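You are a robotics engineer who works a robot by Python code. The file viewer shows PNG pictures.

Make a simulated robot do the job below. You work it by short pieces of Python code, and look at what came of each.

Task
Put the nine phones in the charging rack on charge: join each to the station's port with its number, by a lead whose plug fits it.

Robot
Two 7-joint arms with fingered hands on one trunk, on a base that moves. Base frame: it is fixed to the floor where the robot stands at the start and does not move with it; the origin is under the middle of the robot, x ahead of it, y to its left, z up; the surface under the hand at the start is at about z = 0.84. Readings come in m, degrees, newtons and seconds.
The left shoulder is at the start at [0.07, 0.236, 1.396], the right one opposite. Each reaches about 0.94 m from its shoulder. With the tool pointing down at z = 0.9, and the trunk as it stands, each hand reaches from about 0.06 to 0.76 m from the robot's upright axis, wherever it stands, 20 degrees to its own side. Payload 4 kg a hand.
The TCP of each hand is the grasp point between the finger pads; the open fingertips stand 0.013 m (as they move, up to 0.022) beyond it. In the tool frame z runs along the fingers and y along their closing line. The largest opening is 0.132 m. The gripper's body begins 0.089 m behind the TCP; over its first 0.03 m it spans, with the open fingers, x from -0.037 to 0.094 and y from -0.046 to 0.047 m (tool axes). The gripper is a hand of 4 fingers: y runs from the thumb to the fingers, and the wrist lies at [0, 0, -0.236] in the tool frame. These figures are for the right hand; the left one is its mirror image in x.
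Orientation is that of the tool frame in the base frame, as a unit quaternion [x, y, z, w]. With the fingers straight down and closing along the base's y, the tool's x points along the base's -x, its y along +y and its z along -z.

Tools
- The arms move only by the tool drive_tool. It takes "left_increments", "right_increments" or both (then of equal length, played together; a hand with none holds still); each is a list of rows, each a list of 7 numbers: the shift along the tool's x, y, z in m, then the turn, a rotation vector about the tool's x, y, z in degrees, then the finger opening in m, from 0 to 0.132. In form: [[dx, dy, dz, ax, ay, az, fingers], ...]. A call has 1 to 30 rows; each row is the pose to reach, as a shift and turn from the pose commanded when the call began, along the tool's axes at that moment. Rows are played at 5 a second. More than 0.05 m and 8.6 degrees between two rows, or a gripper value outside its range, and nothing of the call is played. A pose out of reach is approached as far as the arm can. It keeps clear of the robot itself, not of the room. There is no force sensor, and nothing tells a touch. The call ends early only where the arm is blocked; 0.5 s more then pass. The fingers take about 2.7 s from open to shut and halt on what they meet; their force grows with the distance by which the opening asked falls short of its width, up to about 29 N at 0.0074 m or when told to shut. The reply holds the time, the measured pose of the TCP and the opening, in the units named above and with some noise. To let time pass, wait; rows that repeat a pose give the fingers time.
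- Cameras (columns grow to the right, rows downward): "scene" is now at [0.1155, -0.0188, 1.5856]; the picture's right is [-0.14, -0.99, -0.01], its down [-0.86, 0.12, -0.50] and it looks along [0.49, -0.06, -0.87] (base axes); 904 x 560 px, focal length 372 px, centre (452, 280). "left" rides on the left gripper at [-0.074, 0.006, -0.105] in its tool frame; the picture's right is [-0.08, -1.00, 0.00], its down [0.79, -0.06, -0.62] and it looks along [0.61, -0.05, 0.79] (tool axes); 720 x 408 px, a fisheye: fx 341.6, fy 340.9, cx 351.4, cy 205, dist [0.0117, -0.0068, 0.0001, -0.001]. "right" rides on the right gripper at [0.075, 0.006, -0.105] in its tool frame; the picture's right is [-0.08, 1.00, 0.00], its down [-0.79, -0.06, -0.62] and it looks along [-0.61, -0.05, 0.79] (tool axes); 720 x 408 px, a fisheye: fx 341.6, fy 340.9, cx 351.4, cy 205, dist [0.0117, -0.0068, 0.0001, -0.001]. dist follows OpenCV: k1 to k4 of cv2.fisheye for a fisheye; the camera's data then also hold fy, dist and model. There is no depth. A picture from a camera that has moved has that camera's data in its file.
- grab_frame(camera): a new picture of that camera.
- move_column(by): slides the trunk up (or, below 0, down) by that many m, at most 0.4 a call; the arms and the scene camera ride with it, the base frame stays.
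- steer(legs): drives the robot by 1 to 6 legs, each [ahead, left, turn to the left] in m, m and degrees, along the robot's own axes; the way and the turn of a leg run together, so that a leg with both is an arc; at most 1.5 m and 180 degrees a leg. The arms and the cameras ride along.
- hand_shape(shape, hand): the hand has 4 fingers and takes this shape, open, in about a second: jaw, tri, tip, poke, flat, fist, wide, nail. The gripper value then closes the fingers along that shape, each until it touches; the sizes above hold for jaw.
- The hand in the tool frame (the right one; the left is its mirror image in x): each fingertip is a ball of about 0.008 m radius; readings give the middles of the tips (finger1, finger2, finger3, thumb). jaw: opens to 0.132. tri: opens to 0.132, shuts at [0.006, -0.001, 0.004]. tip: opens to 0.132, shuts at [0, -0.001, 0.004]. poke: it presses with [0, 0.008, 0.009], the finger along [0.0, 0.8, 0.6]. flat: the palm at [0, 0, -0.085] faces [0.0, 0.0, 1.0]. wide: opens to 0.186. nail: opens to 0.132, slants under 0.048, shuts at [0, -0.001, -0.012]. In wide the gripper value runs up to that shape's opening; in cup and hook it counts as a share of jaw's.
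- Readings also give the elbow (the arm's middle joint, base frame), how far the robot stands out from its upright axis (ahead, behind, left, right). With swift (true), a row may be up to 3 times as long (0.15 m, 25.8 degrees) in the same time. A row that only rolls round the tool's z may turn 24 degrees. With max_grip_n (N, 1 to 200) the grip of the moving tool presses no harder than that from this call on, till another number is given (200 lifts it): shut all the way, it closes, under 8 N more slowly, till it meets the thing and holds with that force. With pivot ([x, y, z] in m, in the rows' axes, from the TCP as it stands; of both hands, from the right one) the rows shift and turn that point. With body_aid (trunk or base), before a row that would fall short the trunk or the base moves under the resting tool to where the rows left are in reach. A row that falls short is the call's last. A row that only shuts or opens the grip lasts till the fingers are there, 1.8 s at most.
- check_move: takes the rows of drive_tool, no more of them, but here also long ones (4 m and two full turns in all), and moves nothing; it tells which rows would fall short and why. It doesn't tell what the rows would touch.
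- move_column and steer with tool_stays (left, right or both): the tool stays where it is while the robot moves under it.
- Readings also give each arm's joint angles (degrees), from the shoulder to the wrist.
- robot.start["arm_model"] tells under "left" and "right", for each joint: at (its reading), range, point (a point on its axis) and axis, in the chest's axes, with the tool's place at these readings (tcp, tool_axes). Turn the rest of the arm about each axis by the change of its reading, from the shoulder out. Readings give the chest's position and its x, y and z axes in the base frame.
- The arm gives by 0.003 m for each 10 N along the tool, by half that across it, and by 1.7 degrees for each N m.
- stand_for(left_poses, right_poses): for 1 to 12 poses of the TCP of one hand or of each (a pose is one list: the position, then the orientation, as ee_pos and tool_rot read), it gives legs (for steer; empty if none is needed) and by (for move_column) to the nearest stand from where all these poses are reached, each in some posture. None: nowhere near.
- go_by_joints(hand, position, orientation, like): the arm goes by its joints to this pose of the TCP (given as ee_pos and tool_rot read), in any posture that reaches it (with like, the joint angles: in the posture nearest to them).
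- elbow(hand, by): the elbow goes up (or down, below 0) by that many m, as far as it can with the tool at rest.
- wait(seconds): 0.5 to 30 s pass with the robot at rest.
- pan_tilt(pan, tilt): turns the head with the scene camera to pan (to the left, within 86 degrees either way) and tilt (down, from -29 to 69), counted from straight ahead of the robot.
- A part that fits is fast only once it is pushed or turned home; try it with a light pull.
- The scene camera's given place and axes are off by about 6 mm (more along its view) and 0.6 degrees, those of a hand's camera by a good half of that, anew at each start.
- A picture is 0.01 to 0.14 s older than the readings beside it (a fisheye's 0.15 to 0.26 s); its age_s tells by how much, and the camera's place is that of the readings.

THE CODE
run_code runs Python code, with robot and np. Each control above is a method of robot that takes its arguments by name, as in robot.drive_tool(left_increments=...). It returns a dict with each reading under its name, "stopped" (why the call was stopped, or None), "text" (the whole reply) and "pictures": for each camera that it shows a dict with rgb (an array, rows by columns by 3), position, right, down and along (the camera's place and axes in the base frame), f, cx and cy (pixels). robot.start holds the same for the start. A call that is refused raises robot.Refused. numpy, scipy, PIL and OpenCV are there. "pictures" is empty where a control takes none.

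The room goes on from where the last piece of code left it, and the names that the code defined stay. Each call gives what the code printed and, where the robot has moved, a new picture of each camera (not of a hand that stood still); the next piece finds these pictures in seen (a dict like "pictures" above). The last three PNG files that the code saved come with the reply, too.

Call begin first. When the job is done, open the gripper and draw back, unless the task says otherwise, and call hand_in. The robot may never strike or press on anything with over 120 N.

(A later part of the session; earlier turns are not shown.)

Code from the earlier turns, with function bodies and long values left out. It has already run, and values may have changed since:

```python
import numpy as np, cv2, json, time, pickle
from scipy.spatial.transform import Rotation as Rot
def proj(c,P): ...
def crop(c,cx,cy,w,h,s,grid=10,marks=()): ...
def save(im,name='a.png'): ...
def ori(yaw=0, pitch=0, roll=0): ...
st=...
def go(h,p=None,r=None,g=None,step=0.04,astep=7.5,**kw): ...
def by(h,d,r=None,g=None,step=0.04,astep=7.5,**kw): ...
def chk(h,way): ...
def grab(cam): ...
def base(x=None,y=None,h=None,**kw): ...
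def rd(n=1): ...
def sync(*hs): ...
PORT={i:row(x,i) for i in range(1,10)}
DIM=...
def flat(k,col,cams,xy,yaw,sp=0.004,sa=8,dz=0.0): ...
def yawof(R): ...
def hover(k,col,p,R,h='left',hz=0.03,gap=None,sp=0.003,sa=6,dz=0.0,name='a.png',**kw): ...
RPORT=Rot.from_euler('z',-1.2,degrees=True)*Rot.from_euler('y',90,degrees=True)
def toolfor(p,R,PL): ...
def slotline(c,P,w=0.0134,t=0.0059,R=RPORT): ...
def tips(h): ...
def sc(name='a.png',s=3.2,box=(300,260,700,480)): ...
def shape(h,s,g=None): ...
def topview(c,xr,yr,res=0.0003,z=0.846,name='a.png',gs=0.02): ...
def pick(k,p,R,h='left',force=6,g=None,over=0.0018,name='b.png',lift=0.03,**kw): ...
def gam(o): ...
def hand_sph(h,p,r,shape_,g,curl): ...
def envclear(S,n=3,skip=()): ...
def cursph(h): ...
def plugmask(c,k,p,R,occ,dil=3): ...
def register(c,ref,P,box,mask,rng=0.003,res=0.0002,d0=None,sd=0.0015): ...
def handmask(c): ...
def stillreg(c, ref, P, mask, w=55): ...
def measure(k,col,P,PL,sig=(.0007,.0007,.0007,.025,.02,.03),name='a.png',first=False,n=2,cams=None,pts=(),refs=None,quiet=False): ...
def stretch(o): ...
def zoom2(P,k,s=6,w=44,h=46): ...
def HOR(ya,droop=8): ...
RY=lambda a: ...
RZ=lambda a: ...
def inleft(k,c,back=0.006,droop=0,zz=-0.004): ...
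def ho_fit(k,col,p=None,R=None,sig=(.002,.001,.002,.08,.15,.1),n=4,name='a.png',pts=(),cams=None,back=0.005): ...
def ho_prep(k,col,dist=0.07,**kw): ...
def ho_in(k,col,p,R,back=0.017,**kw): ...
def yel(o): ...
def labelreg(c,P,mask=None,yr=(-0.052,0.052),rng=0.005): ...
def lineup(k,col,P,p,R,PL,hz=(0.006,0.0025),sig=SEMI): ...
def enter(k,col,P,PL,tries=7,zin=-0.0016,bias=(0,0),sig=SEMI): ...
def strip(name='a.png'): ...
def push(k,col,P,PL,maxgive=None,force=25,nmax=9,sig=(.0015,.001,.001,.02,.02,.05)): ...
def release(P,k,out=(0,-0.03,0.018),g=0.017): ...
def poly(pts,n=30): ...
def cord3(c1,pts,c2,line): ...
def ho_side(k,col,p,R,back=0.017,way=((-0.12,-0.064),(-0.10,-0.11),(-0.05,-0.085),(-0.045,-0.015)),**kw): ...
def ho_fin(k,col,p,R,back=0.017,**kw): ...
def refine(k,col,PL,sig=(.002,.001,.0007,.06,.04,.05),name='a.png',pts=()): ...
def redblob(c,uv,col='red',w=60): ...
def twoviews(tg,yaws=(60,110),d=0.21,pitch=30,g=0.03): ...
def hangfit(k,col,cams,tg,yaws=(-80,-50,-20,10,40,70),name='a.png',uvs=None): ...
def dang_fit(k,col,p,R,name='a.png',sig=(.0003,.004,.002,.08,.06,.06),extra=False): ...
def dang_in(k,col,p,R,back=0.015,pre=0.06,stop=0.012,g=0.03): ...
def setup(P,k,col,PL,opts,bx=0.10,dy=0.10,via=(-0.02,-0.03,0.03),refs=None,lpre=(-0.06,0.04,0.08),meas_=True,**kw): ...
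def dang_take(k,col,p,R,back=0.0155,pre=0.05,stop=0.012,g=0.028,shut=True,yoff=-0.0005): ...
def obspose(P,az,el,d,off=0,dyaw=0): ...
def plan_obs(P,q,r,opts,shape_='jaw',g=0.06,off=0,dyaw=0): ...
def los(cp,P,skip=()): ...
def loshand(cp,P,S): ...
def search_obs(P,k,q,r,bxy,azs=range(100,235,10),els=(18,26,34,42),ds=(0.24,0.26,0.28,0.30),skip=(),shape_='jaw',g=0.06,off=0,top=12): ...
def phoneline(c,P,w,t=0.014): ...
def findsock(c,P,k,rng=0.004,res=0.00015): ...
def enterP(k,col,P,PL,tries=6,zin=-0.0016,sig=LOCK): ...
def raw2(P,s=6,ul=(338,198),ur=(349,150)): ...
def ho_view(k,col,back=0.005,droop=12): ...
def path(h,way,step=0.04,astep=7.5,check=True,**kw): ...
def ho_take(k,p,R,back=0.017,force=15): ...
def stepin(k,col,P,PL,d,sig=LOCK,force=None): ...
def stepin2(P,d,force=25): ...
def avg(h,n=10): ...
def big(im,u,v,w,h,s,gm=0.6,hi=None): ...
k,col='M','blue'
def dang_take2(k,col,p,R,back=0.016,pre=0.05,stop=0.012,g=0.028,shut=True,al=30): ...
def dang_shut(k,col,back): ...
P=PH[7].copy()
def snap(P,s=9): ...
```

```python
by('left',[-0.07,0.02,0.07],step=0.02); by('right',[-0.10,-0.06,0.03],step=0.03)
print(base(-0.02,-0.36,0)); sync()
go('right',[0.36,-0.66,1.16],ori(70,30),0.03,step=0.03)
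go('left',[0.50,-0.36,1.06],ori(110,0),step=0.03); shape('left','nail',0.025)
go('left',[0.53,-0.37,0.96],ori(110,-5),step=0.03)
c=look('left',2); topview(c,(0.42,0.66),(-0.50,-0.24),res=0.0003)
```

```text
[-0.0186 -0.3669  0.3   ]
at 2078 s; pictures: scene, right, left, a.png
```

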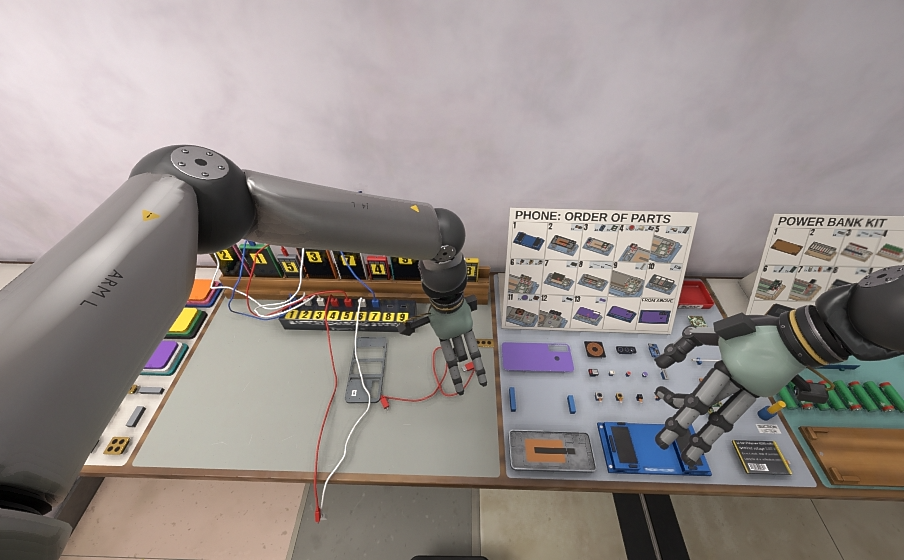

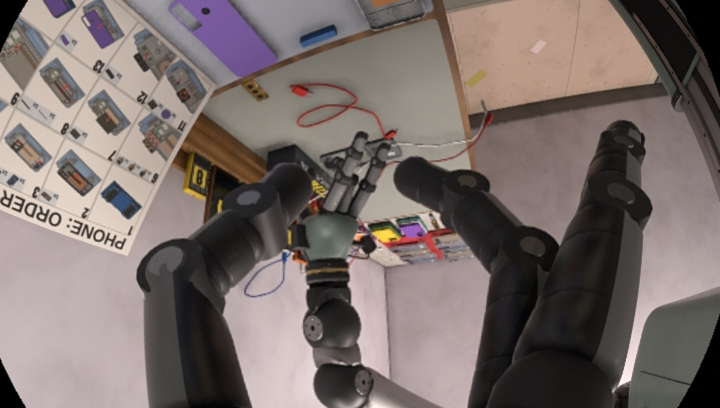

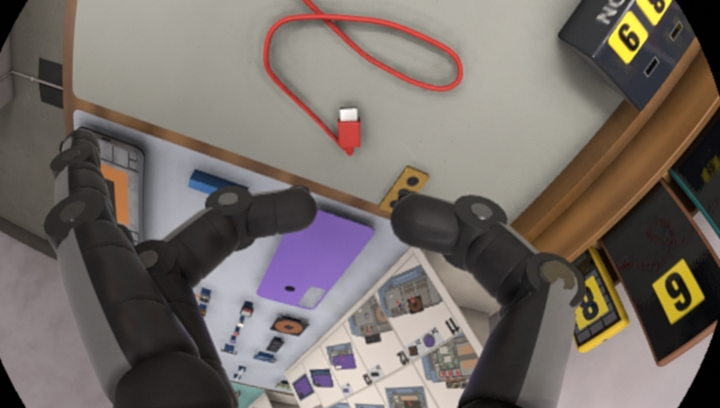

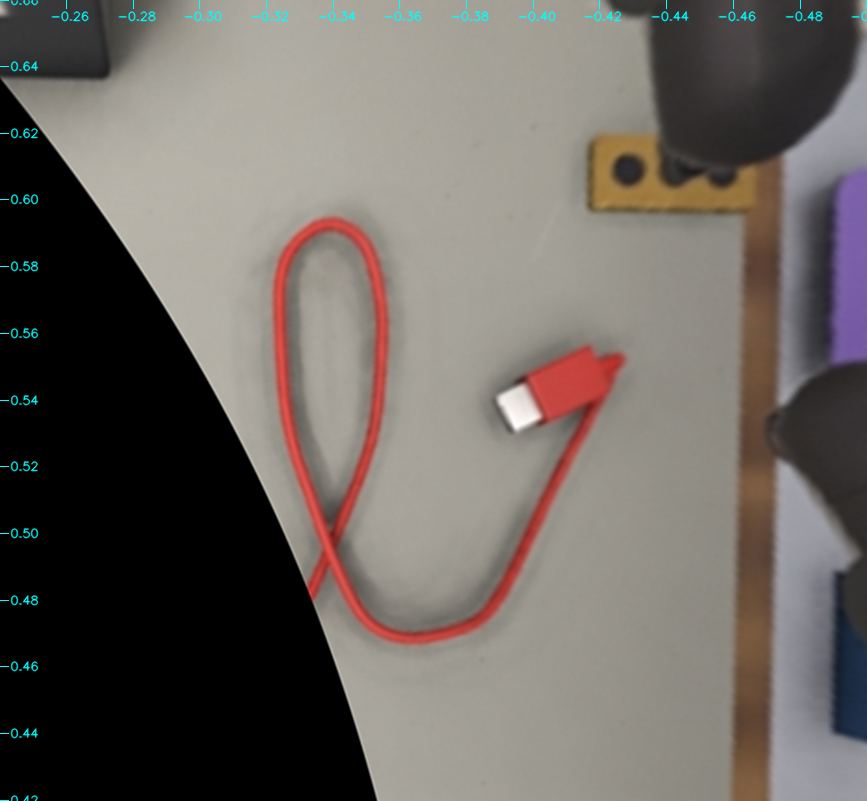

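```python
k,col='A','red'
p,R,s=flat(k,col,[c],(0.545,-0.410),114); print(p,yawof(R),s)
p,R=hover(k,col,p,R,roll=3,back=0.004,gap=0.023)
```

```text
[ 0.5394 -0.3987  0.8458] 116.08117159455705 1.4999578989526907
plug [ 0.5399 -0.3994  0.8458] 115.8 score 1.39 moved [ 0.5 -0.7 -0. ]
at 2079 s; pictures: scene, left, a.png
```

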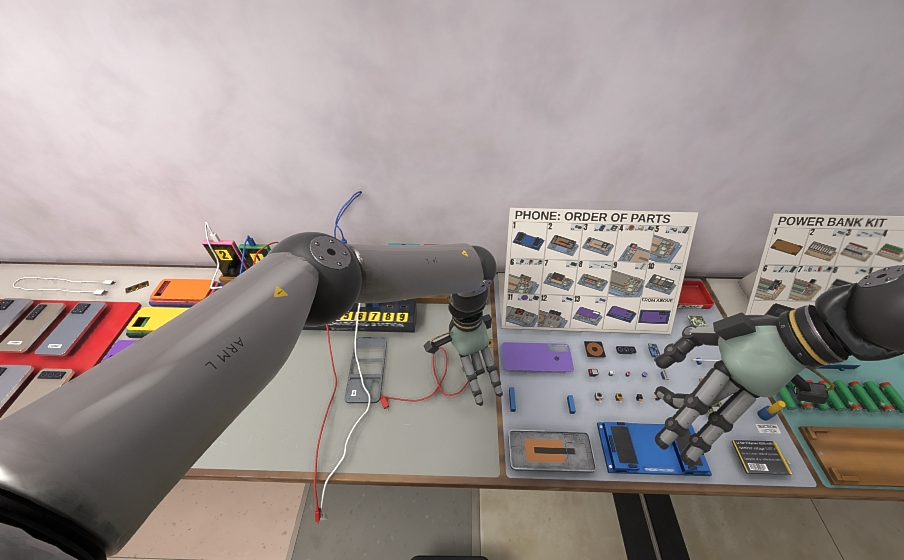

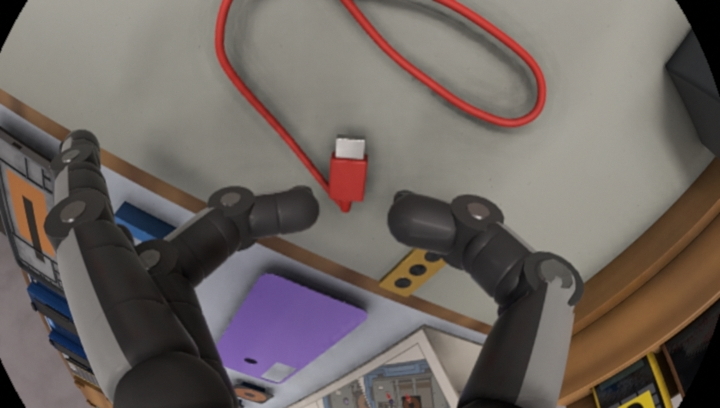

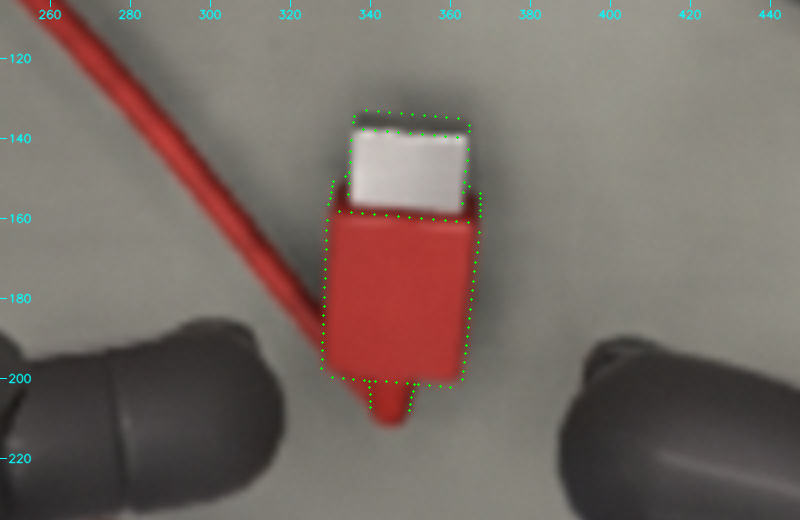

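```python
pick(k,p,R,roll=3.5,back=0.0035)
```

```text
down [ 3.  -0.2  1.4] [ 0.5435 -0.4032  0.8396] (0.0238, [[-23, 104, -13], [0, 20, -10], [23, 103, -12], [1, -21, -13]])
shut (0.0106, [[-23, 89, -2], [0, 12, -12], [23, 87, -1], [0, -18, -13]])
lifted (0.009, [[-23, 81, 4], [0, 12, -12], [24, 78, 4], [0, -16, -14]])
at 2087 s; pictures: scene, left, b.png
```

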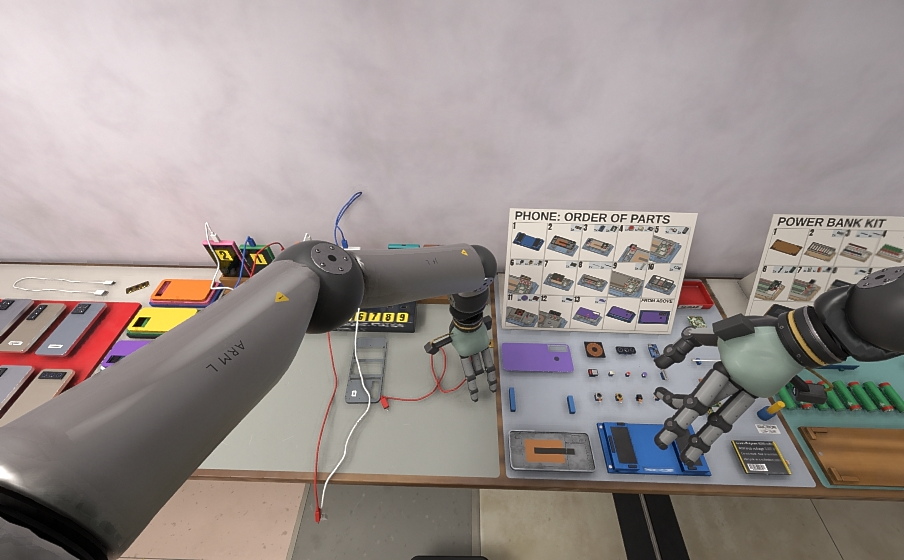

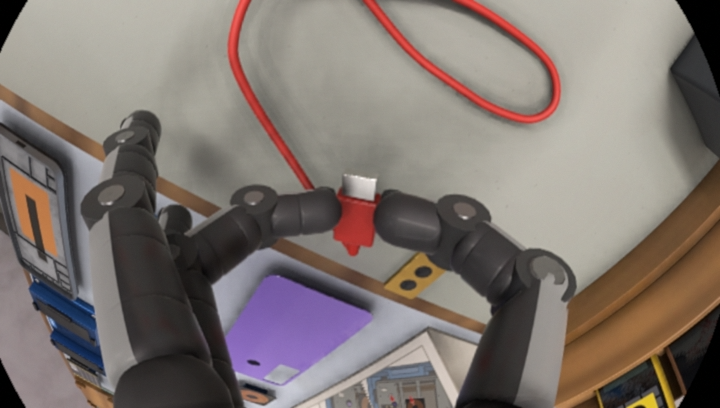

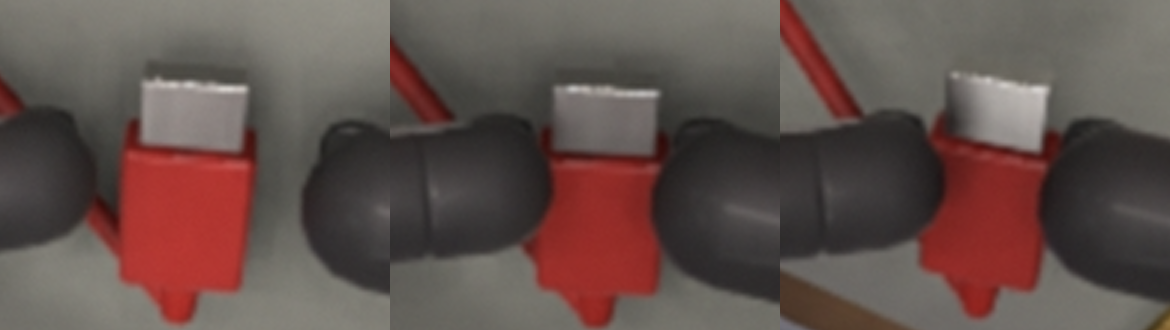

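```python
go('left',[0.53,-0.38,0.96],ori(90,0,2),step=0.012); go('left',[0.50,-0.33,1.07],ori(38,0),step=0.012); print(tips('left'))
sc('b.png',s=3,box=(300,240,600,480))
p,R=ho_view(k,col,back=0.004)
```

```text
(0.0091, [[-24, 78, 3], [0, 12, -12], [24, 78, 4], [0, -17, -12]])
plug [ 0.5059 -0.3292  1.0743] [38.2 -1.3 -9.8] sc 1.97 in left [-3.9 -2.7 -4.8] right pinch in plug [-76.5 -76.6 -23.8]
at 2099 s; pictures: scene, right, left, b.png, a.png
```

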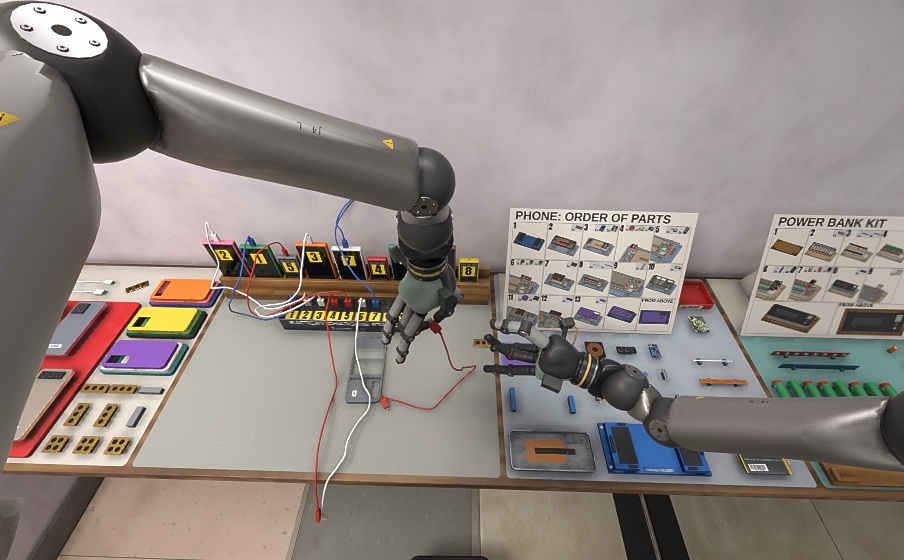

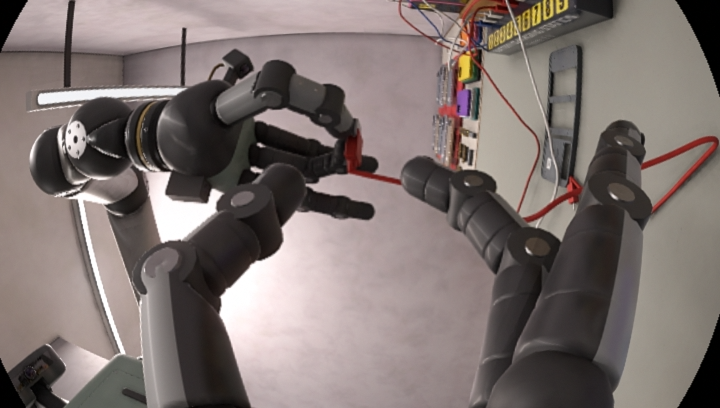

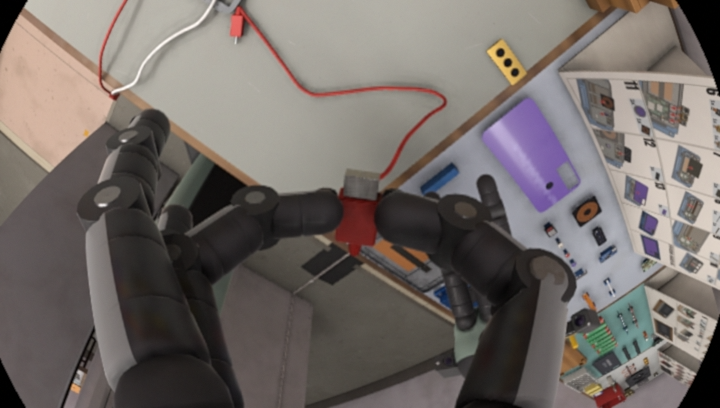

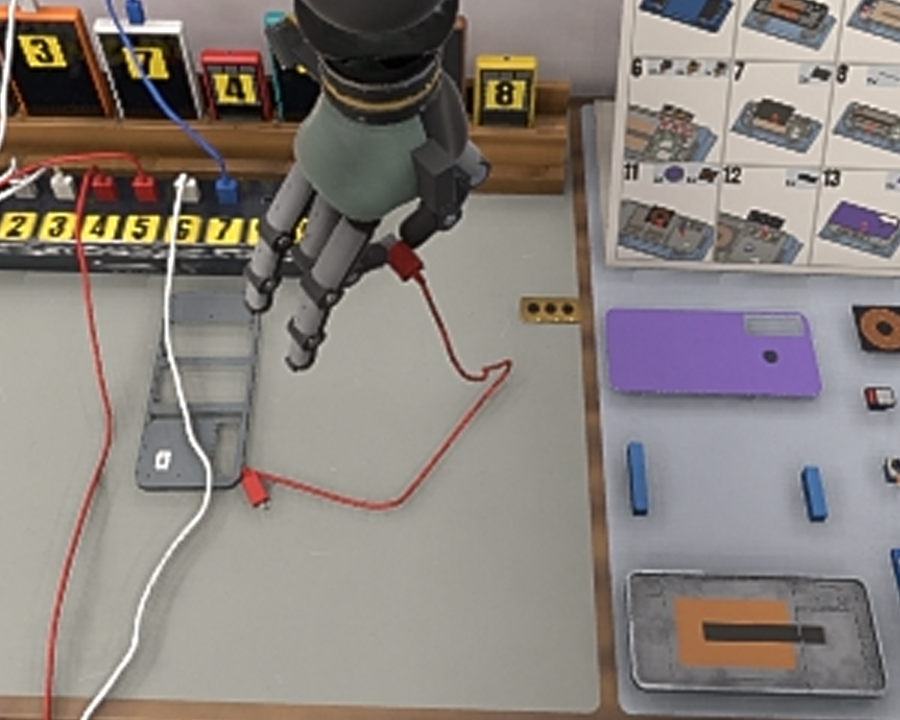

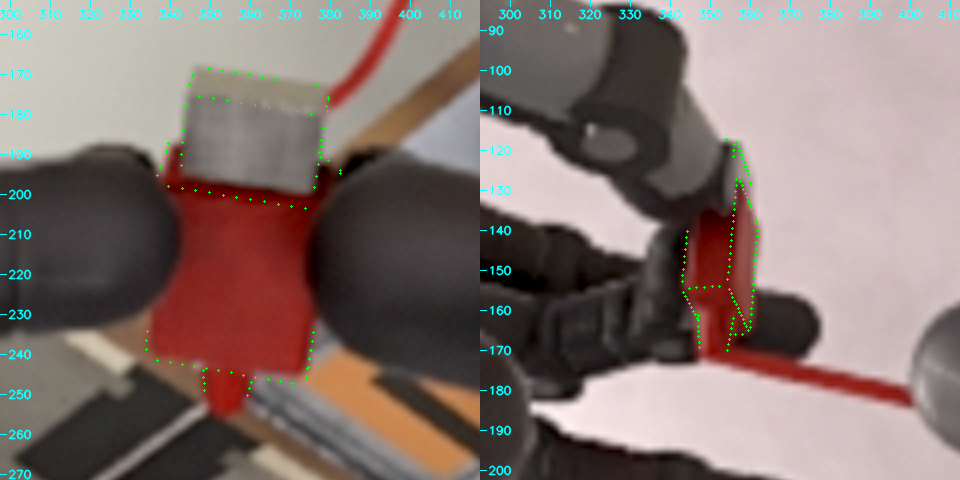

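```python
b=0.016
p,R=ho_side(k,col,p,R,back=b,way=((-0.05,-0.075),(-0.036,-0.022)),name='b.png')
p,R=ho_fin(k,col,p,R,back=b)
```

```text
plug [ 0.5061 -0.3291  1.0743] [ 37.9  -0.3 -11.4] sc 1.92 in left [-3.8 -2.7 -4.8] right pinch in plug [-36.3 -22.4   0.2]
plug [ 0.5059 -0.3289  1.0739] [ 38.2  -0.1 -12.6] sc 1.89 in left [-3.8 -2.5 -4.4] right pinch in plug [-15.3   0.3   1.2]
at 2103 s; pictures: scene, right, b.png, a.png
```

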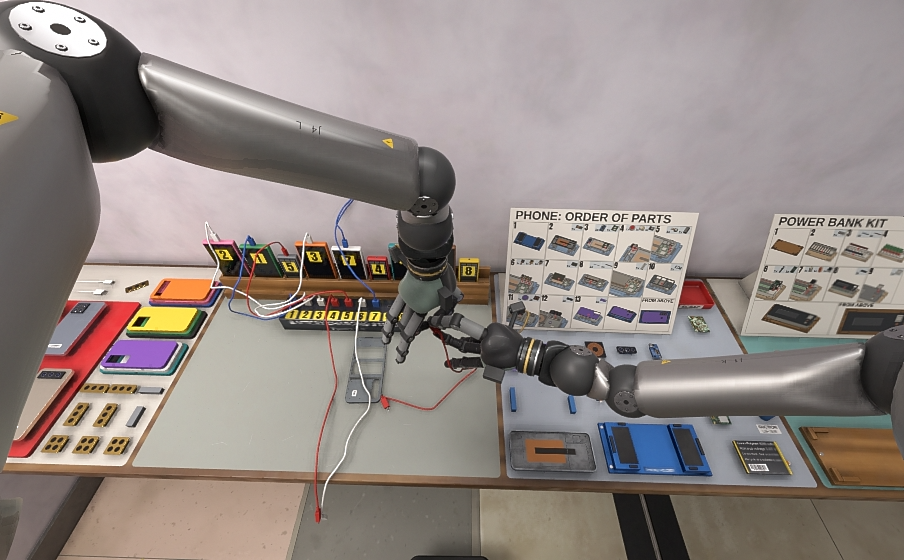

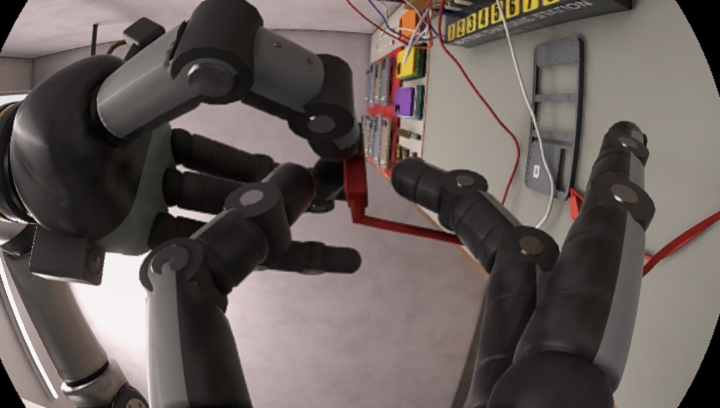

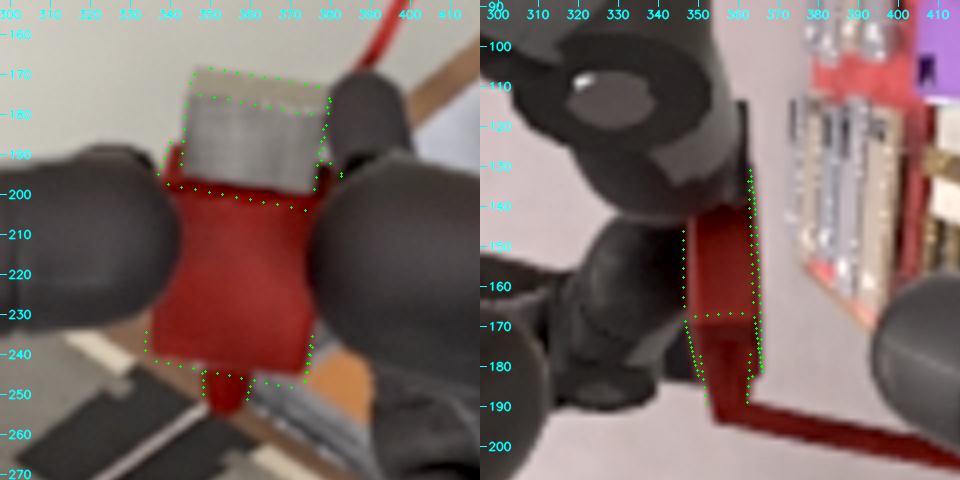

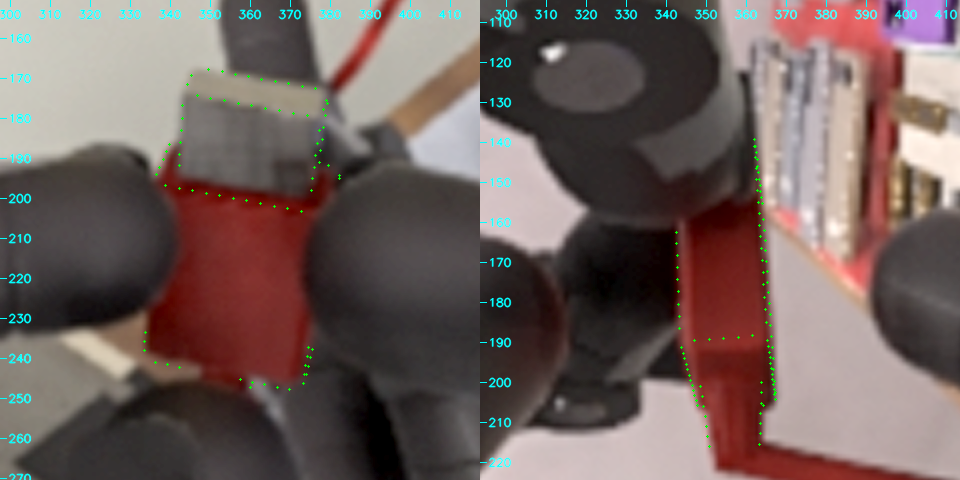

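```python
PL=ho_take(k,p,R,back=b)
PL=refine(k,col,PL,sig=(.002,.0008,.001,.1,.05,.02)); cl=grab('left',2); save(stretch(crop(cl,*proj(cl,st.cr['tp']),260,220,3,20)),'b.png')
```

```text
(0.0079, [[22, 96, -7], [1, 10, 4], [-24, 94, -5], [0, -10, 3]])
sc 1.48 pinch/plug [-13.6   0.2   0.8] turn [ 1.8 -1.7  0.4] axis in tool [ 0.48 -0.07  0.87]
at 2110 s; pictures: scene, right, left, a.png, b.png
```

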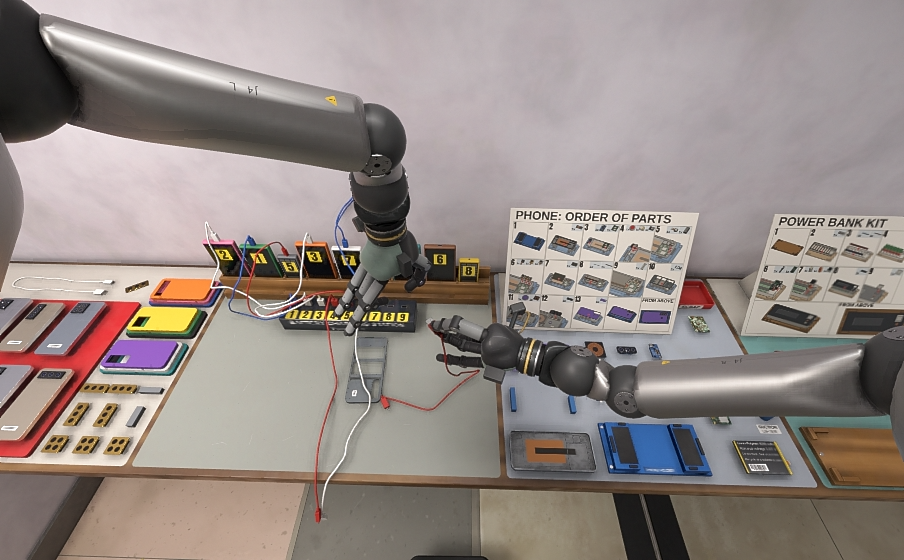

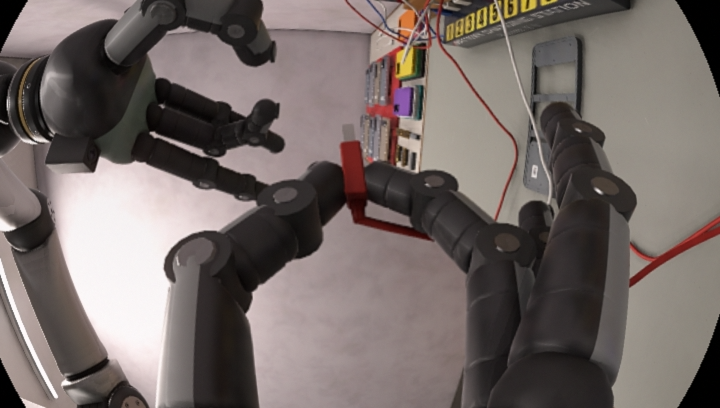

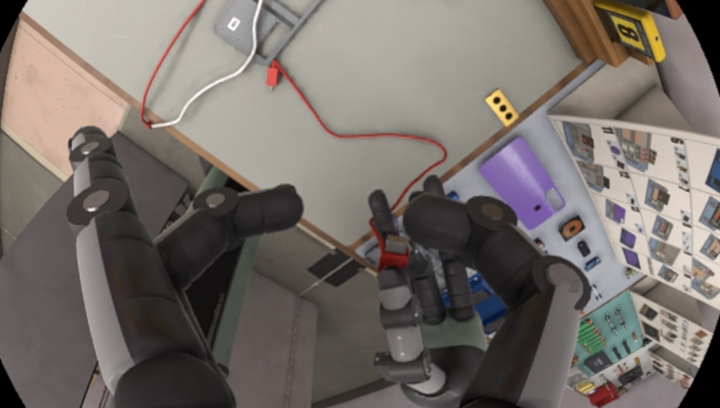

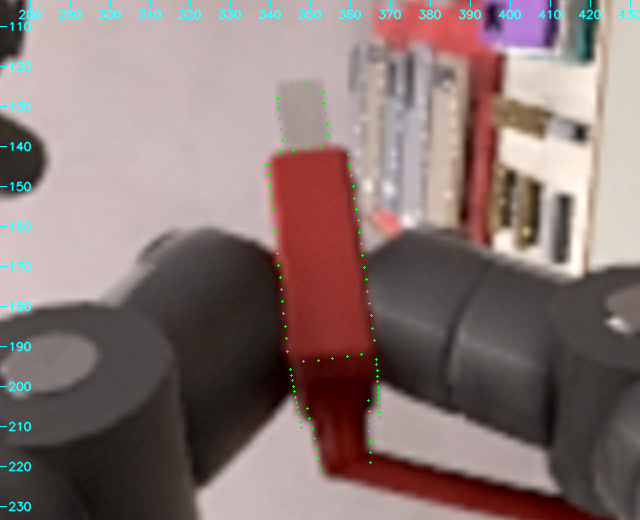

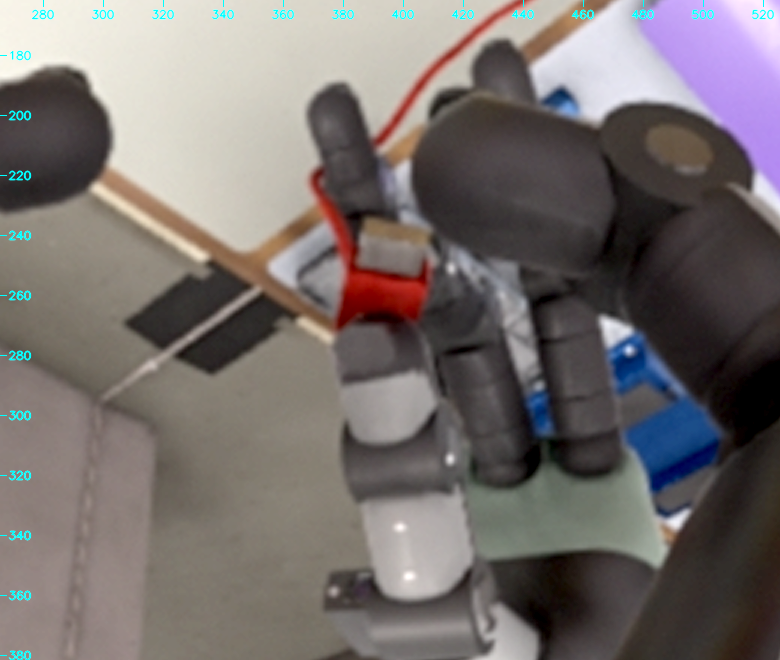

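```python
DIM['A']=dict(DIM['A0'],L=0.021,W=0.015,H=0.0076,l=0.0097); PL=refine(k,col,PL,sig=(.002,.0008,.001,.05,.03,.02),name=None)
sync(); go('left',[0.50,-0.08,1.15],ori(100,0),step=0.03); shape('left','jaw',0.06)
print(base(-0.10,-0.30,0,tool_stays='both')); sync()
way=[([0.44,-0.34,1.20],None,None),([0.40,-0.34,1.34],None,None)]; print(chk('right',[(w[0],st.cmd['right'][1]) for w in way])[:150])
path('right',way,step=0.012); rd(2); c=sc('b.png',s=2.5,box=(320,160,680,500))
```

```text
sc 1.51 pinch/plug [-13.2   1.2   0.8] turn [ 0.3 -0.1  0.4] axis in tool [ 0.48 -0.07  0.88]
[-0.1001 -0.3015  0.4   ]
every row is in reach
right fingertips at the last pose, as now bent (base frame): [[0.309, -0.469, 1.266], [0.286, -0.442, 1.328], [0.274, -0.441, 1.
at 2127 s; pictures: scene, right, left, b.png
```

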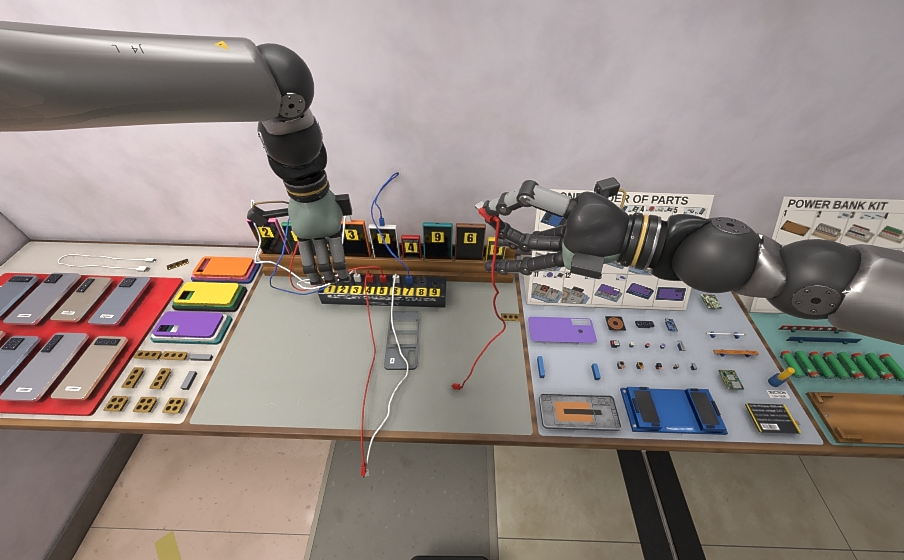

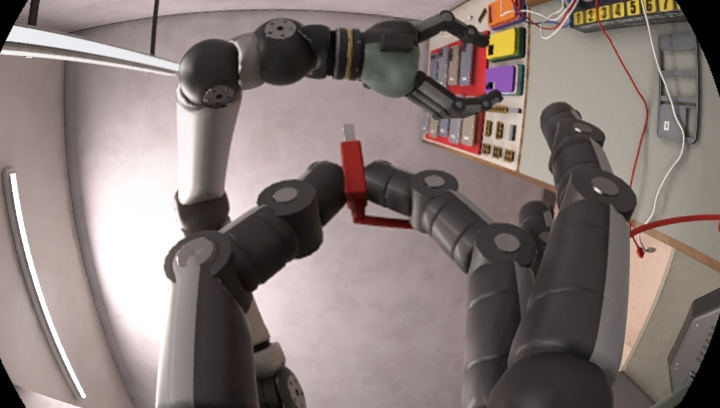

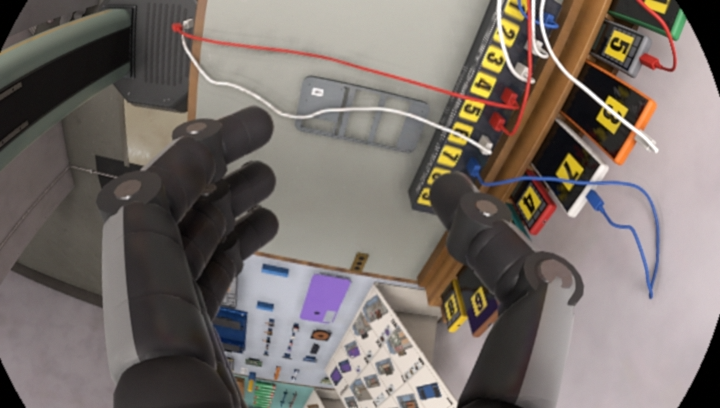

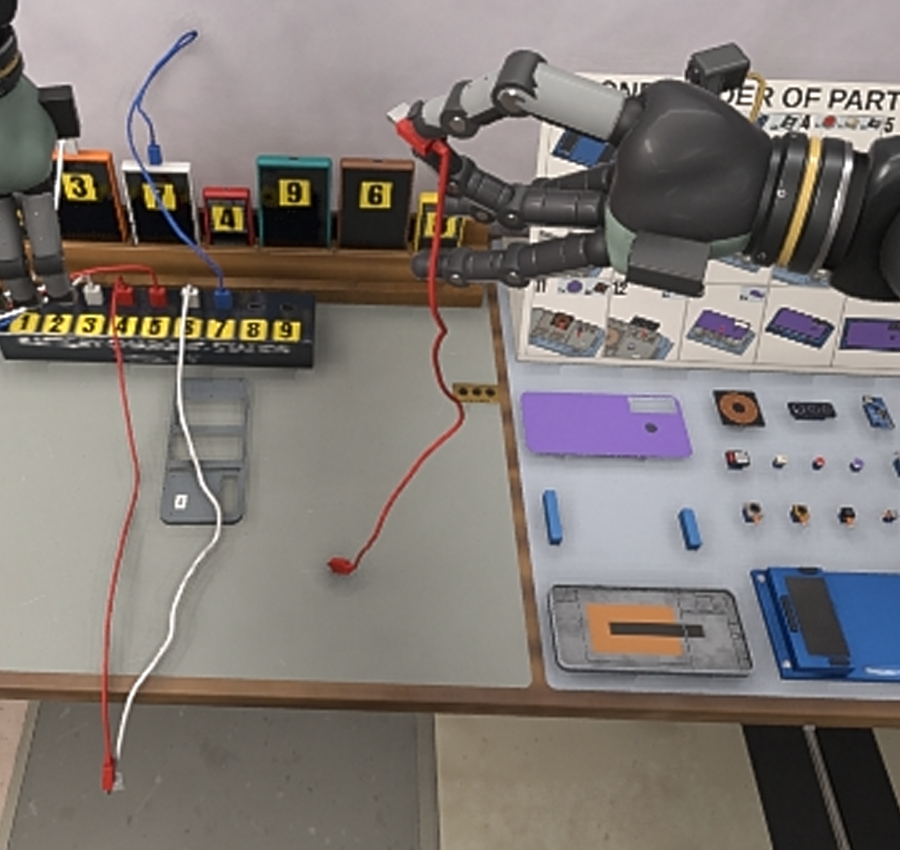

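```python
P=PORT[8].copy(); st.Rt=Rot.from_euler('y',-1.3,degrees=True)*RPORT
q,r=toolfor(P+[0,0,0.025],st.Rt,PL); r0=st.cmd['right'][1]; rm=r0*Rot.from_rotvec((r0.inv()*r).as_rotvec()*0.4)
path('right',[([0.46,-0.32,1.24],rm,None),([0.58,-0.26,1.06],r,None)],step=0.015)
c=sc('b.png',s=2.5,box=(320,200,680,500))
print('right clear',envclear(hand_sph('right',q-[0,0,0.025],r,'tip',0.016,None)))
o=plan_obs(P+[0,0,0.012],q,r,[(140,33,0.27),(146,33,0.28),(152,36,0.28)])
```

```text
right clear [(1, 'station'), (2, 'ph9'), (8, 'rack')]
(140, 33, 0.27) [ 0.595 -0.129  0.972] hands 22 [(65, 'plug5')] ik (0.0, 36)
(146, 33, 0.28) [ 0.58  -0.134  0.977] hands 29 [(81, 'station')] ik (0.0, 35)
(152, 36, 0.28) [ 0.576 -0.148  0.984] hands 26 [(91, 'station')] ik (0.0, 31)
at 2134 s; pictures: scene, right, b.png
```

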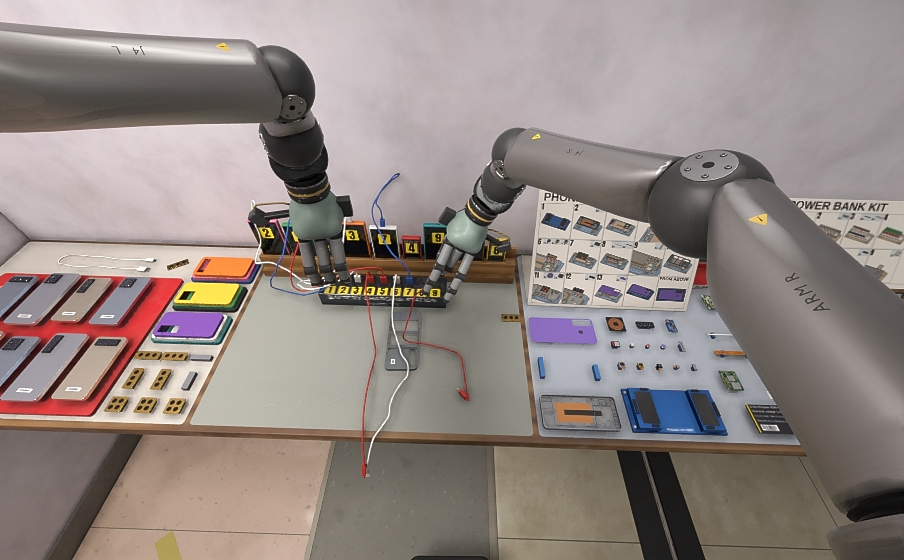

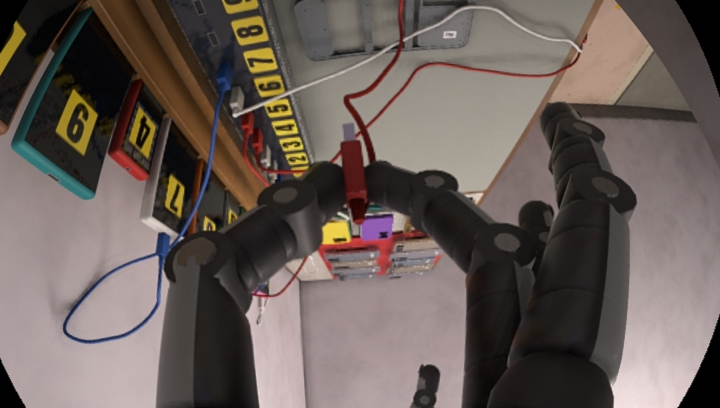

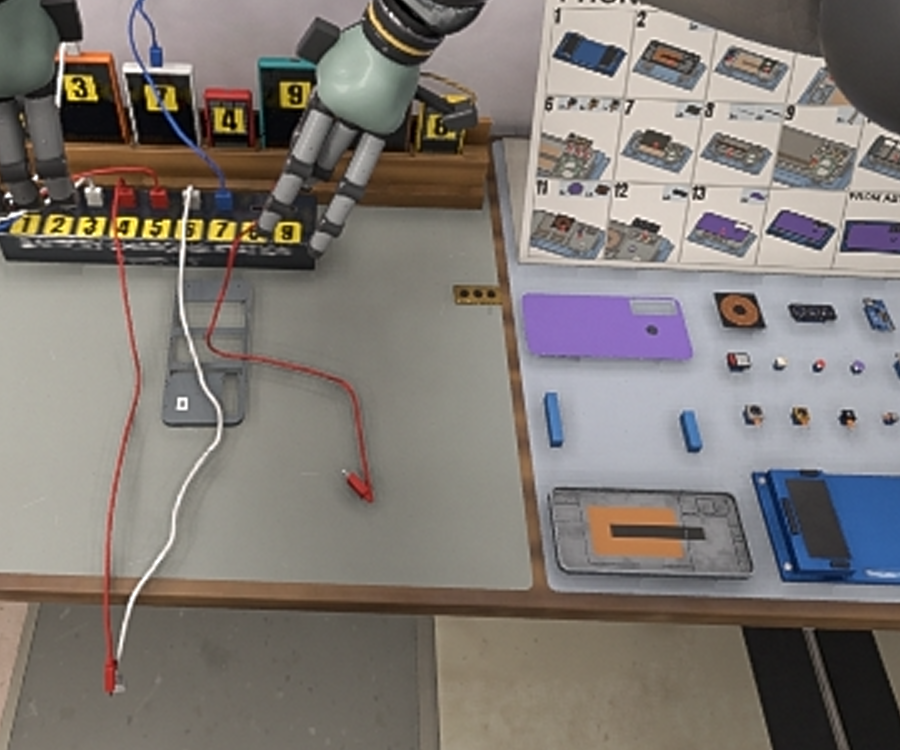

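```python
st.Rt=Rot.from_euler('y',-2.0,degrees=True)*RPORT
p,R,PL2=setup(P,'A',col,PL,[(140,33,0.27),(140,33,0.28)],refs=[PORT[8],PORT[9]],via=(-0.02,-0.02,0.04))
save(stretch(crop(st.cl,*proj(st.cl,P),140,120,6,10,marks=[slotline(st.cl,PORT[i]) for i in (8,9)])),'b.png')
```

```text
right clear [(1, 'station'), (3, 'ph9'), (8, 'rack')]
(140, 33, 0.27) [ 0.595 -0.129  0.972] hands 22 [(65, 'plug5')] ik (0.0, 36)
(140, 33, 0.28) [ 0.589 -0.124  0.977] hands 32 [(74, 'plug4')] ik (0.0, 36)
[ 0.0946 -0.1058  0.3   ]
l 0.73 [ 0.2 -1.7] r 0.83 [-0.6  1.8]  | sc 1.73 tip [ 0.6  2.  18.6] rot [-1.4  0.6 -0.9] pinch/plug [-14.7  -0.6   0.6] give [ 0.4  0.1 -0.4]
at 2150 s; pictures: scene, right, left, a.png, b.png
```

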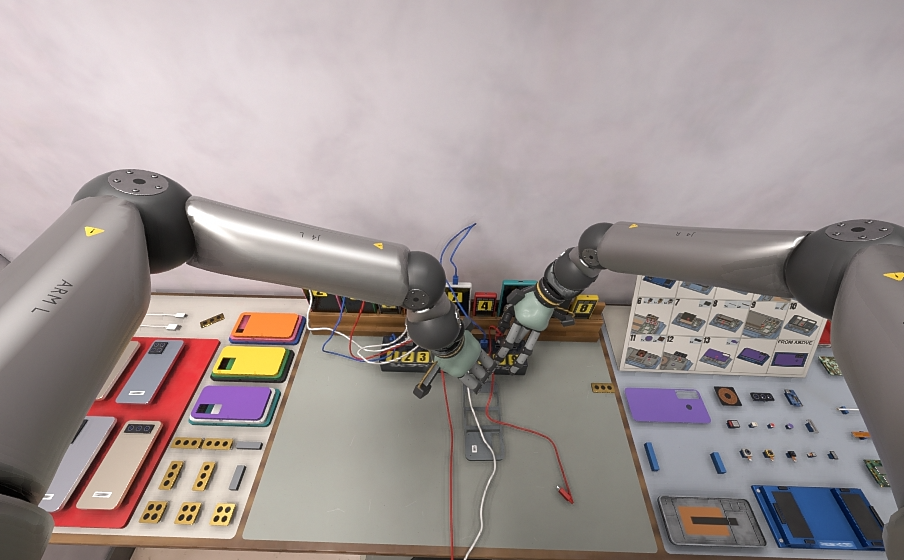

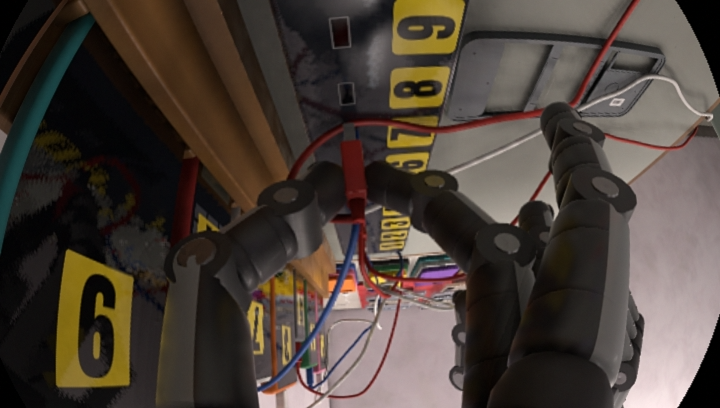

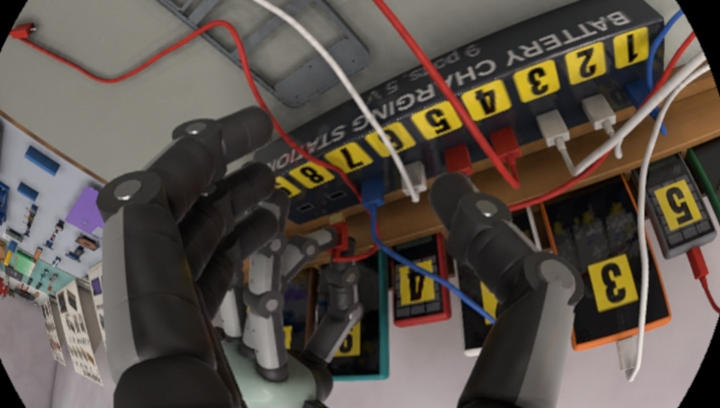

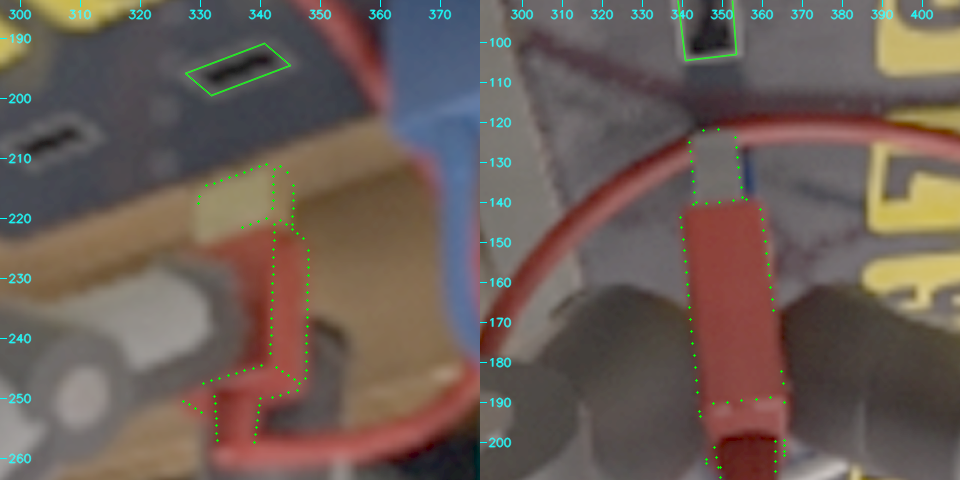

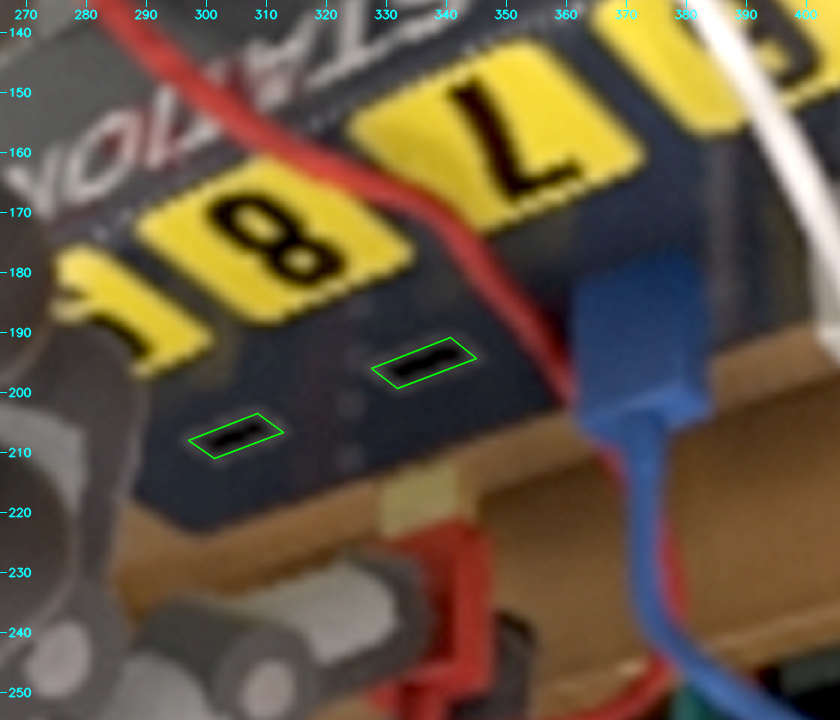

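```python
PL=PL2
p,R,PL=lineup(k,col,P,p,R,PL,hz=(0.008,0.003))
ok,PL=enter(k,col,P,PL,tries=3); print(ok); strip('b.png'); save(gam(st.ov),'a.png'); print(envclear(cursph('right'),3))
```

```text
du [-0.1  0.1] l 0.99 [ 0.2 -1.6] r 0.86 [0.3 2.4]  | sc 1.71 tip [-0.3 -0.8  7.6] rot [-0.3  0.  -0.5] pinch/plug [-15.1  -1.    0.6] give [-0.6 -1.2 -0. ]
du [ 0. -0.] l 0.99 [ 0.3 -1.8] r 0.88 [-0.6  2.7]  | sc 1.66 tip [0.1 0.9 2.2] rot [-0.5 -0.  -0.7] pinch/plug [-15.3  -1.2   0.5] give [-0.3 -1.9 -0.5]
   down [-0.1 -0.7 -4.2] du [-0.1  0. ] l 0.99 [ 0.4 -1.8] r 0.85 [-0.1  2.6]  | sc 1.54 tip [ 0.3  0.6 -1.7] rot [ 1.3 -0.7 -0.4] pinch/plug [-15.3  -1.5   0.6] give [-0.6 -0.4 -0.2]
True
[(8, 'ph9'), (10, 'station'), (18, 'plug7')]
at 2153 s; pictures: scene, right, b.png, a.png
```

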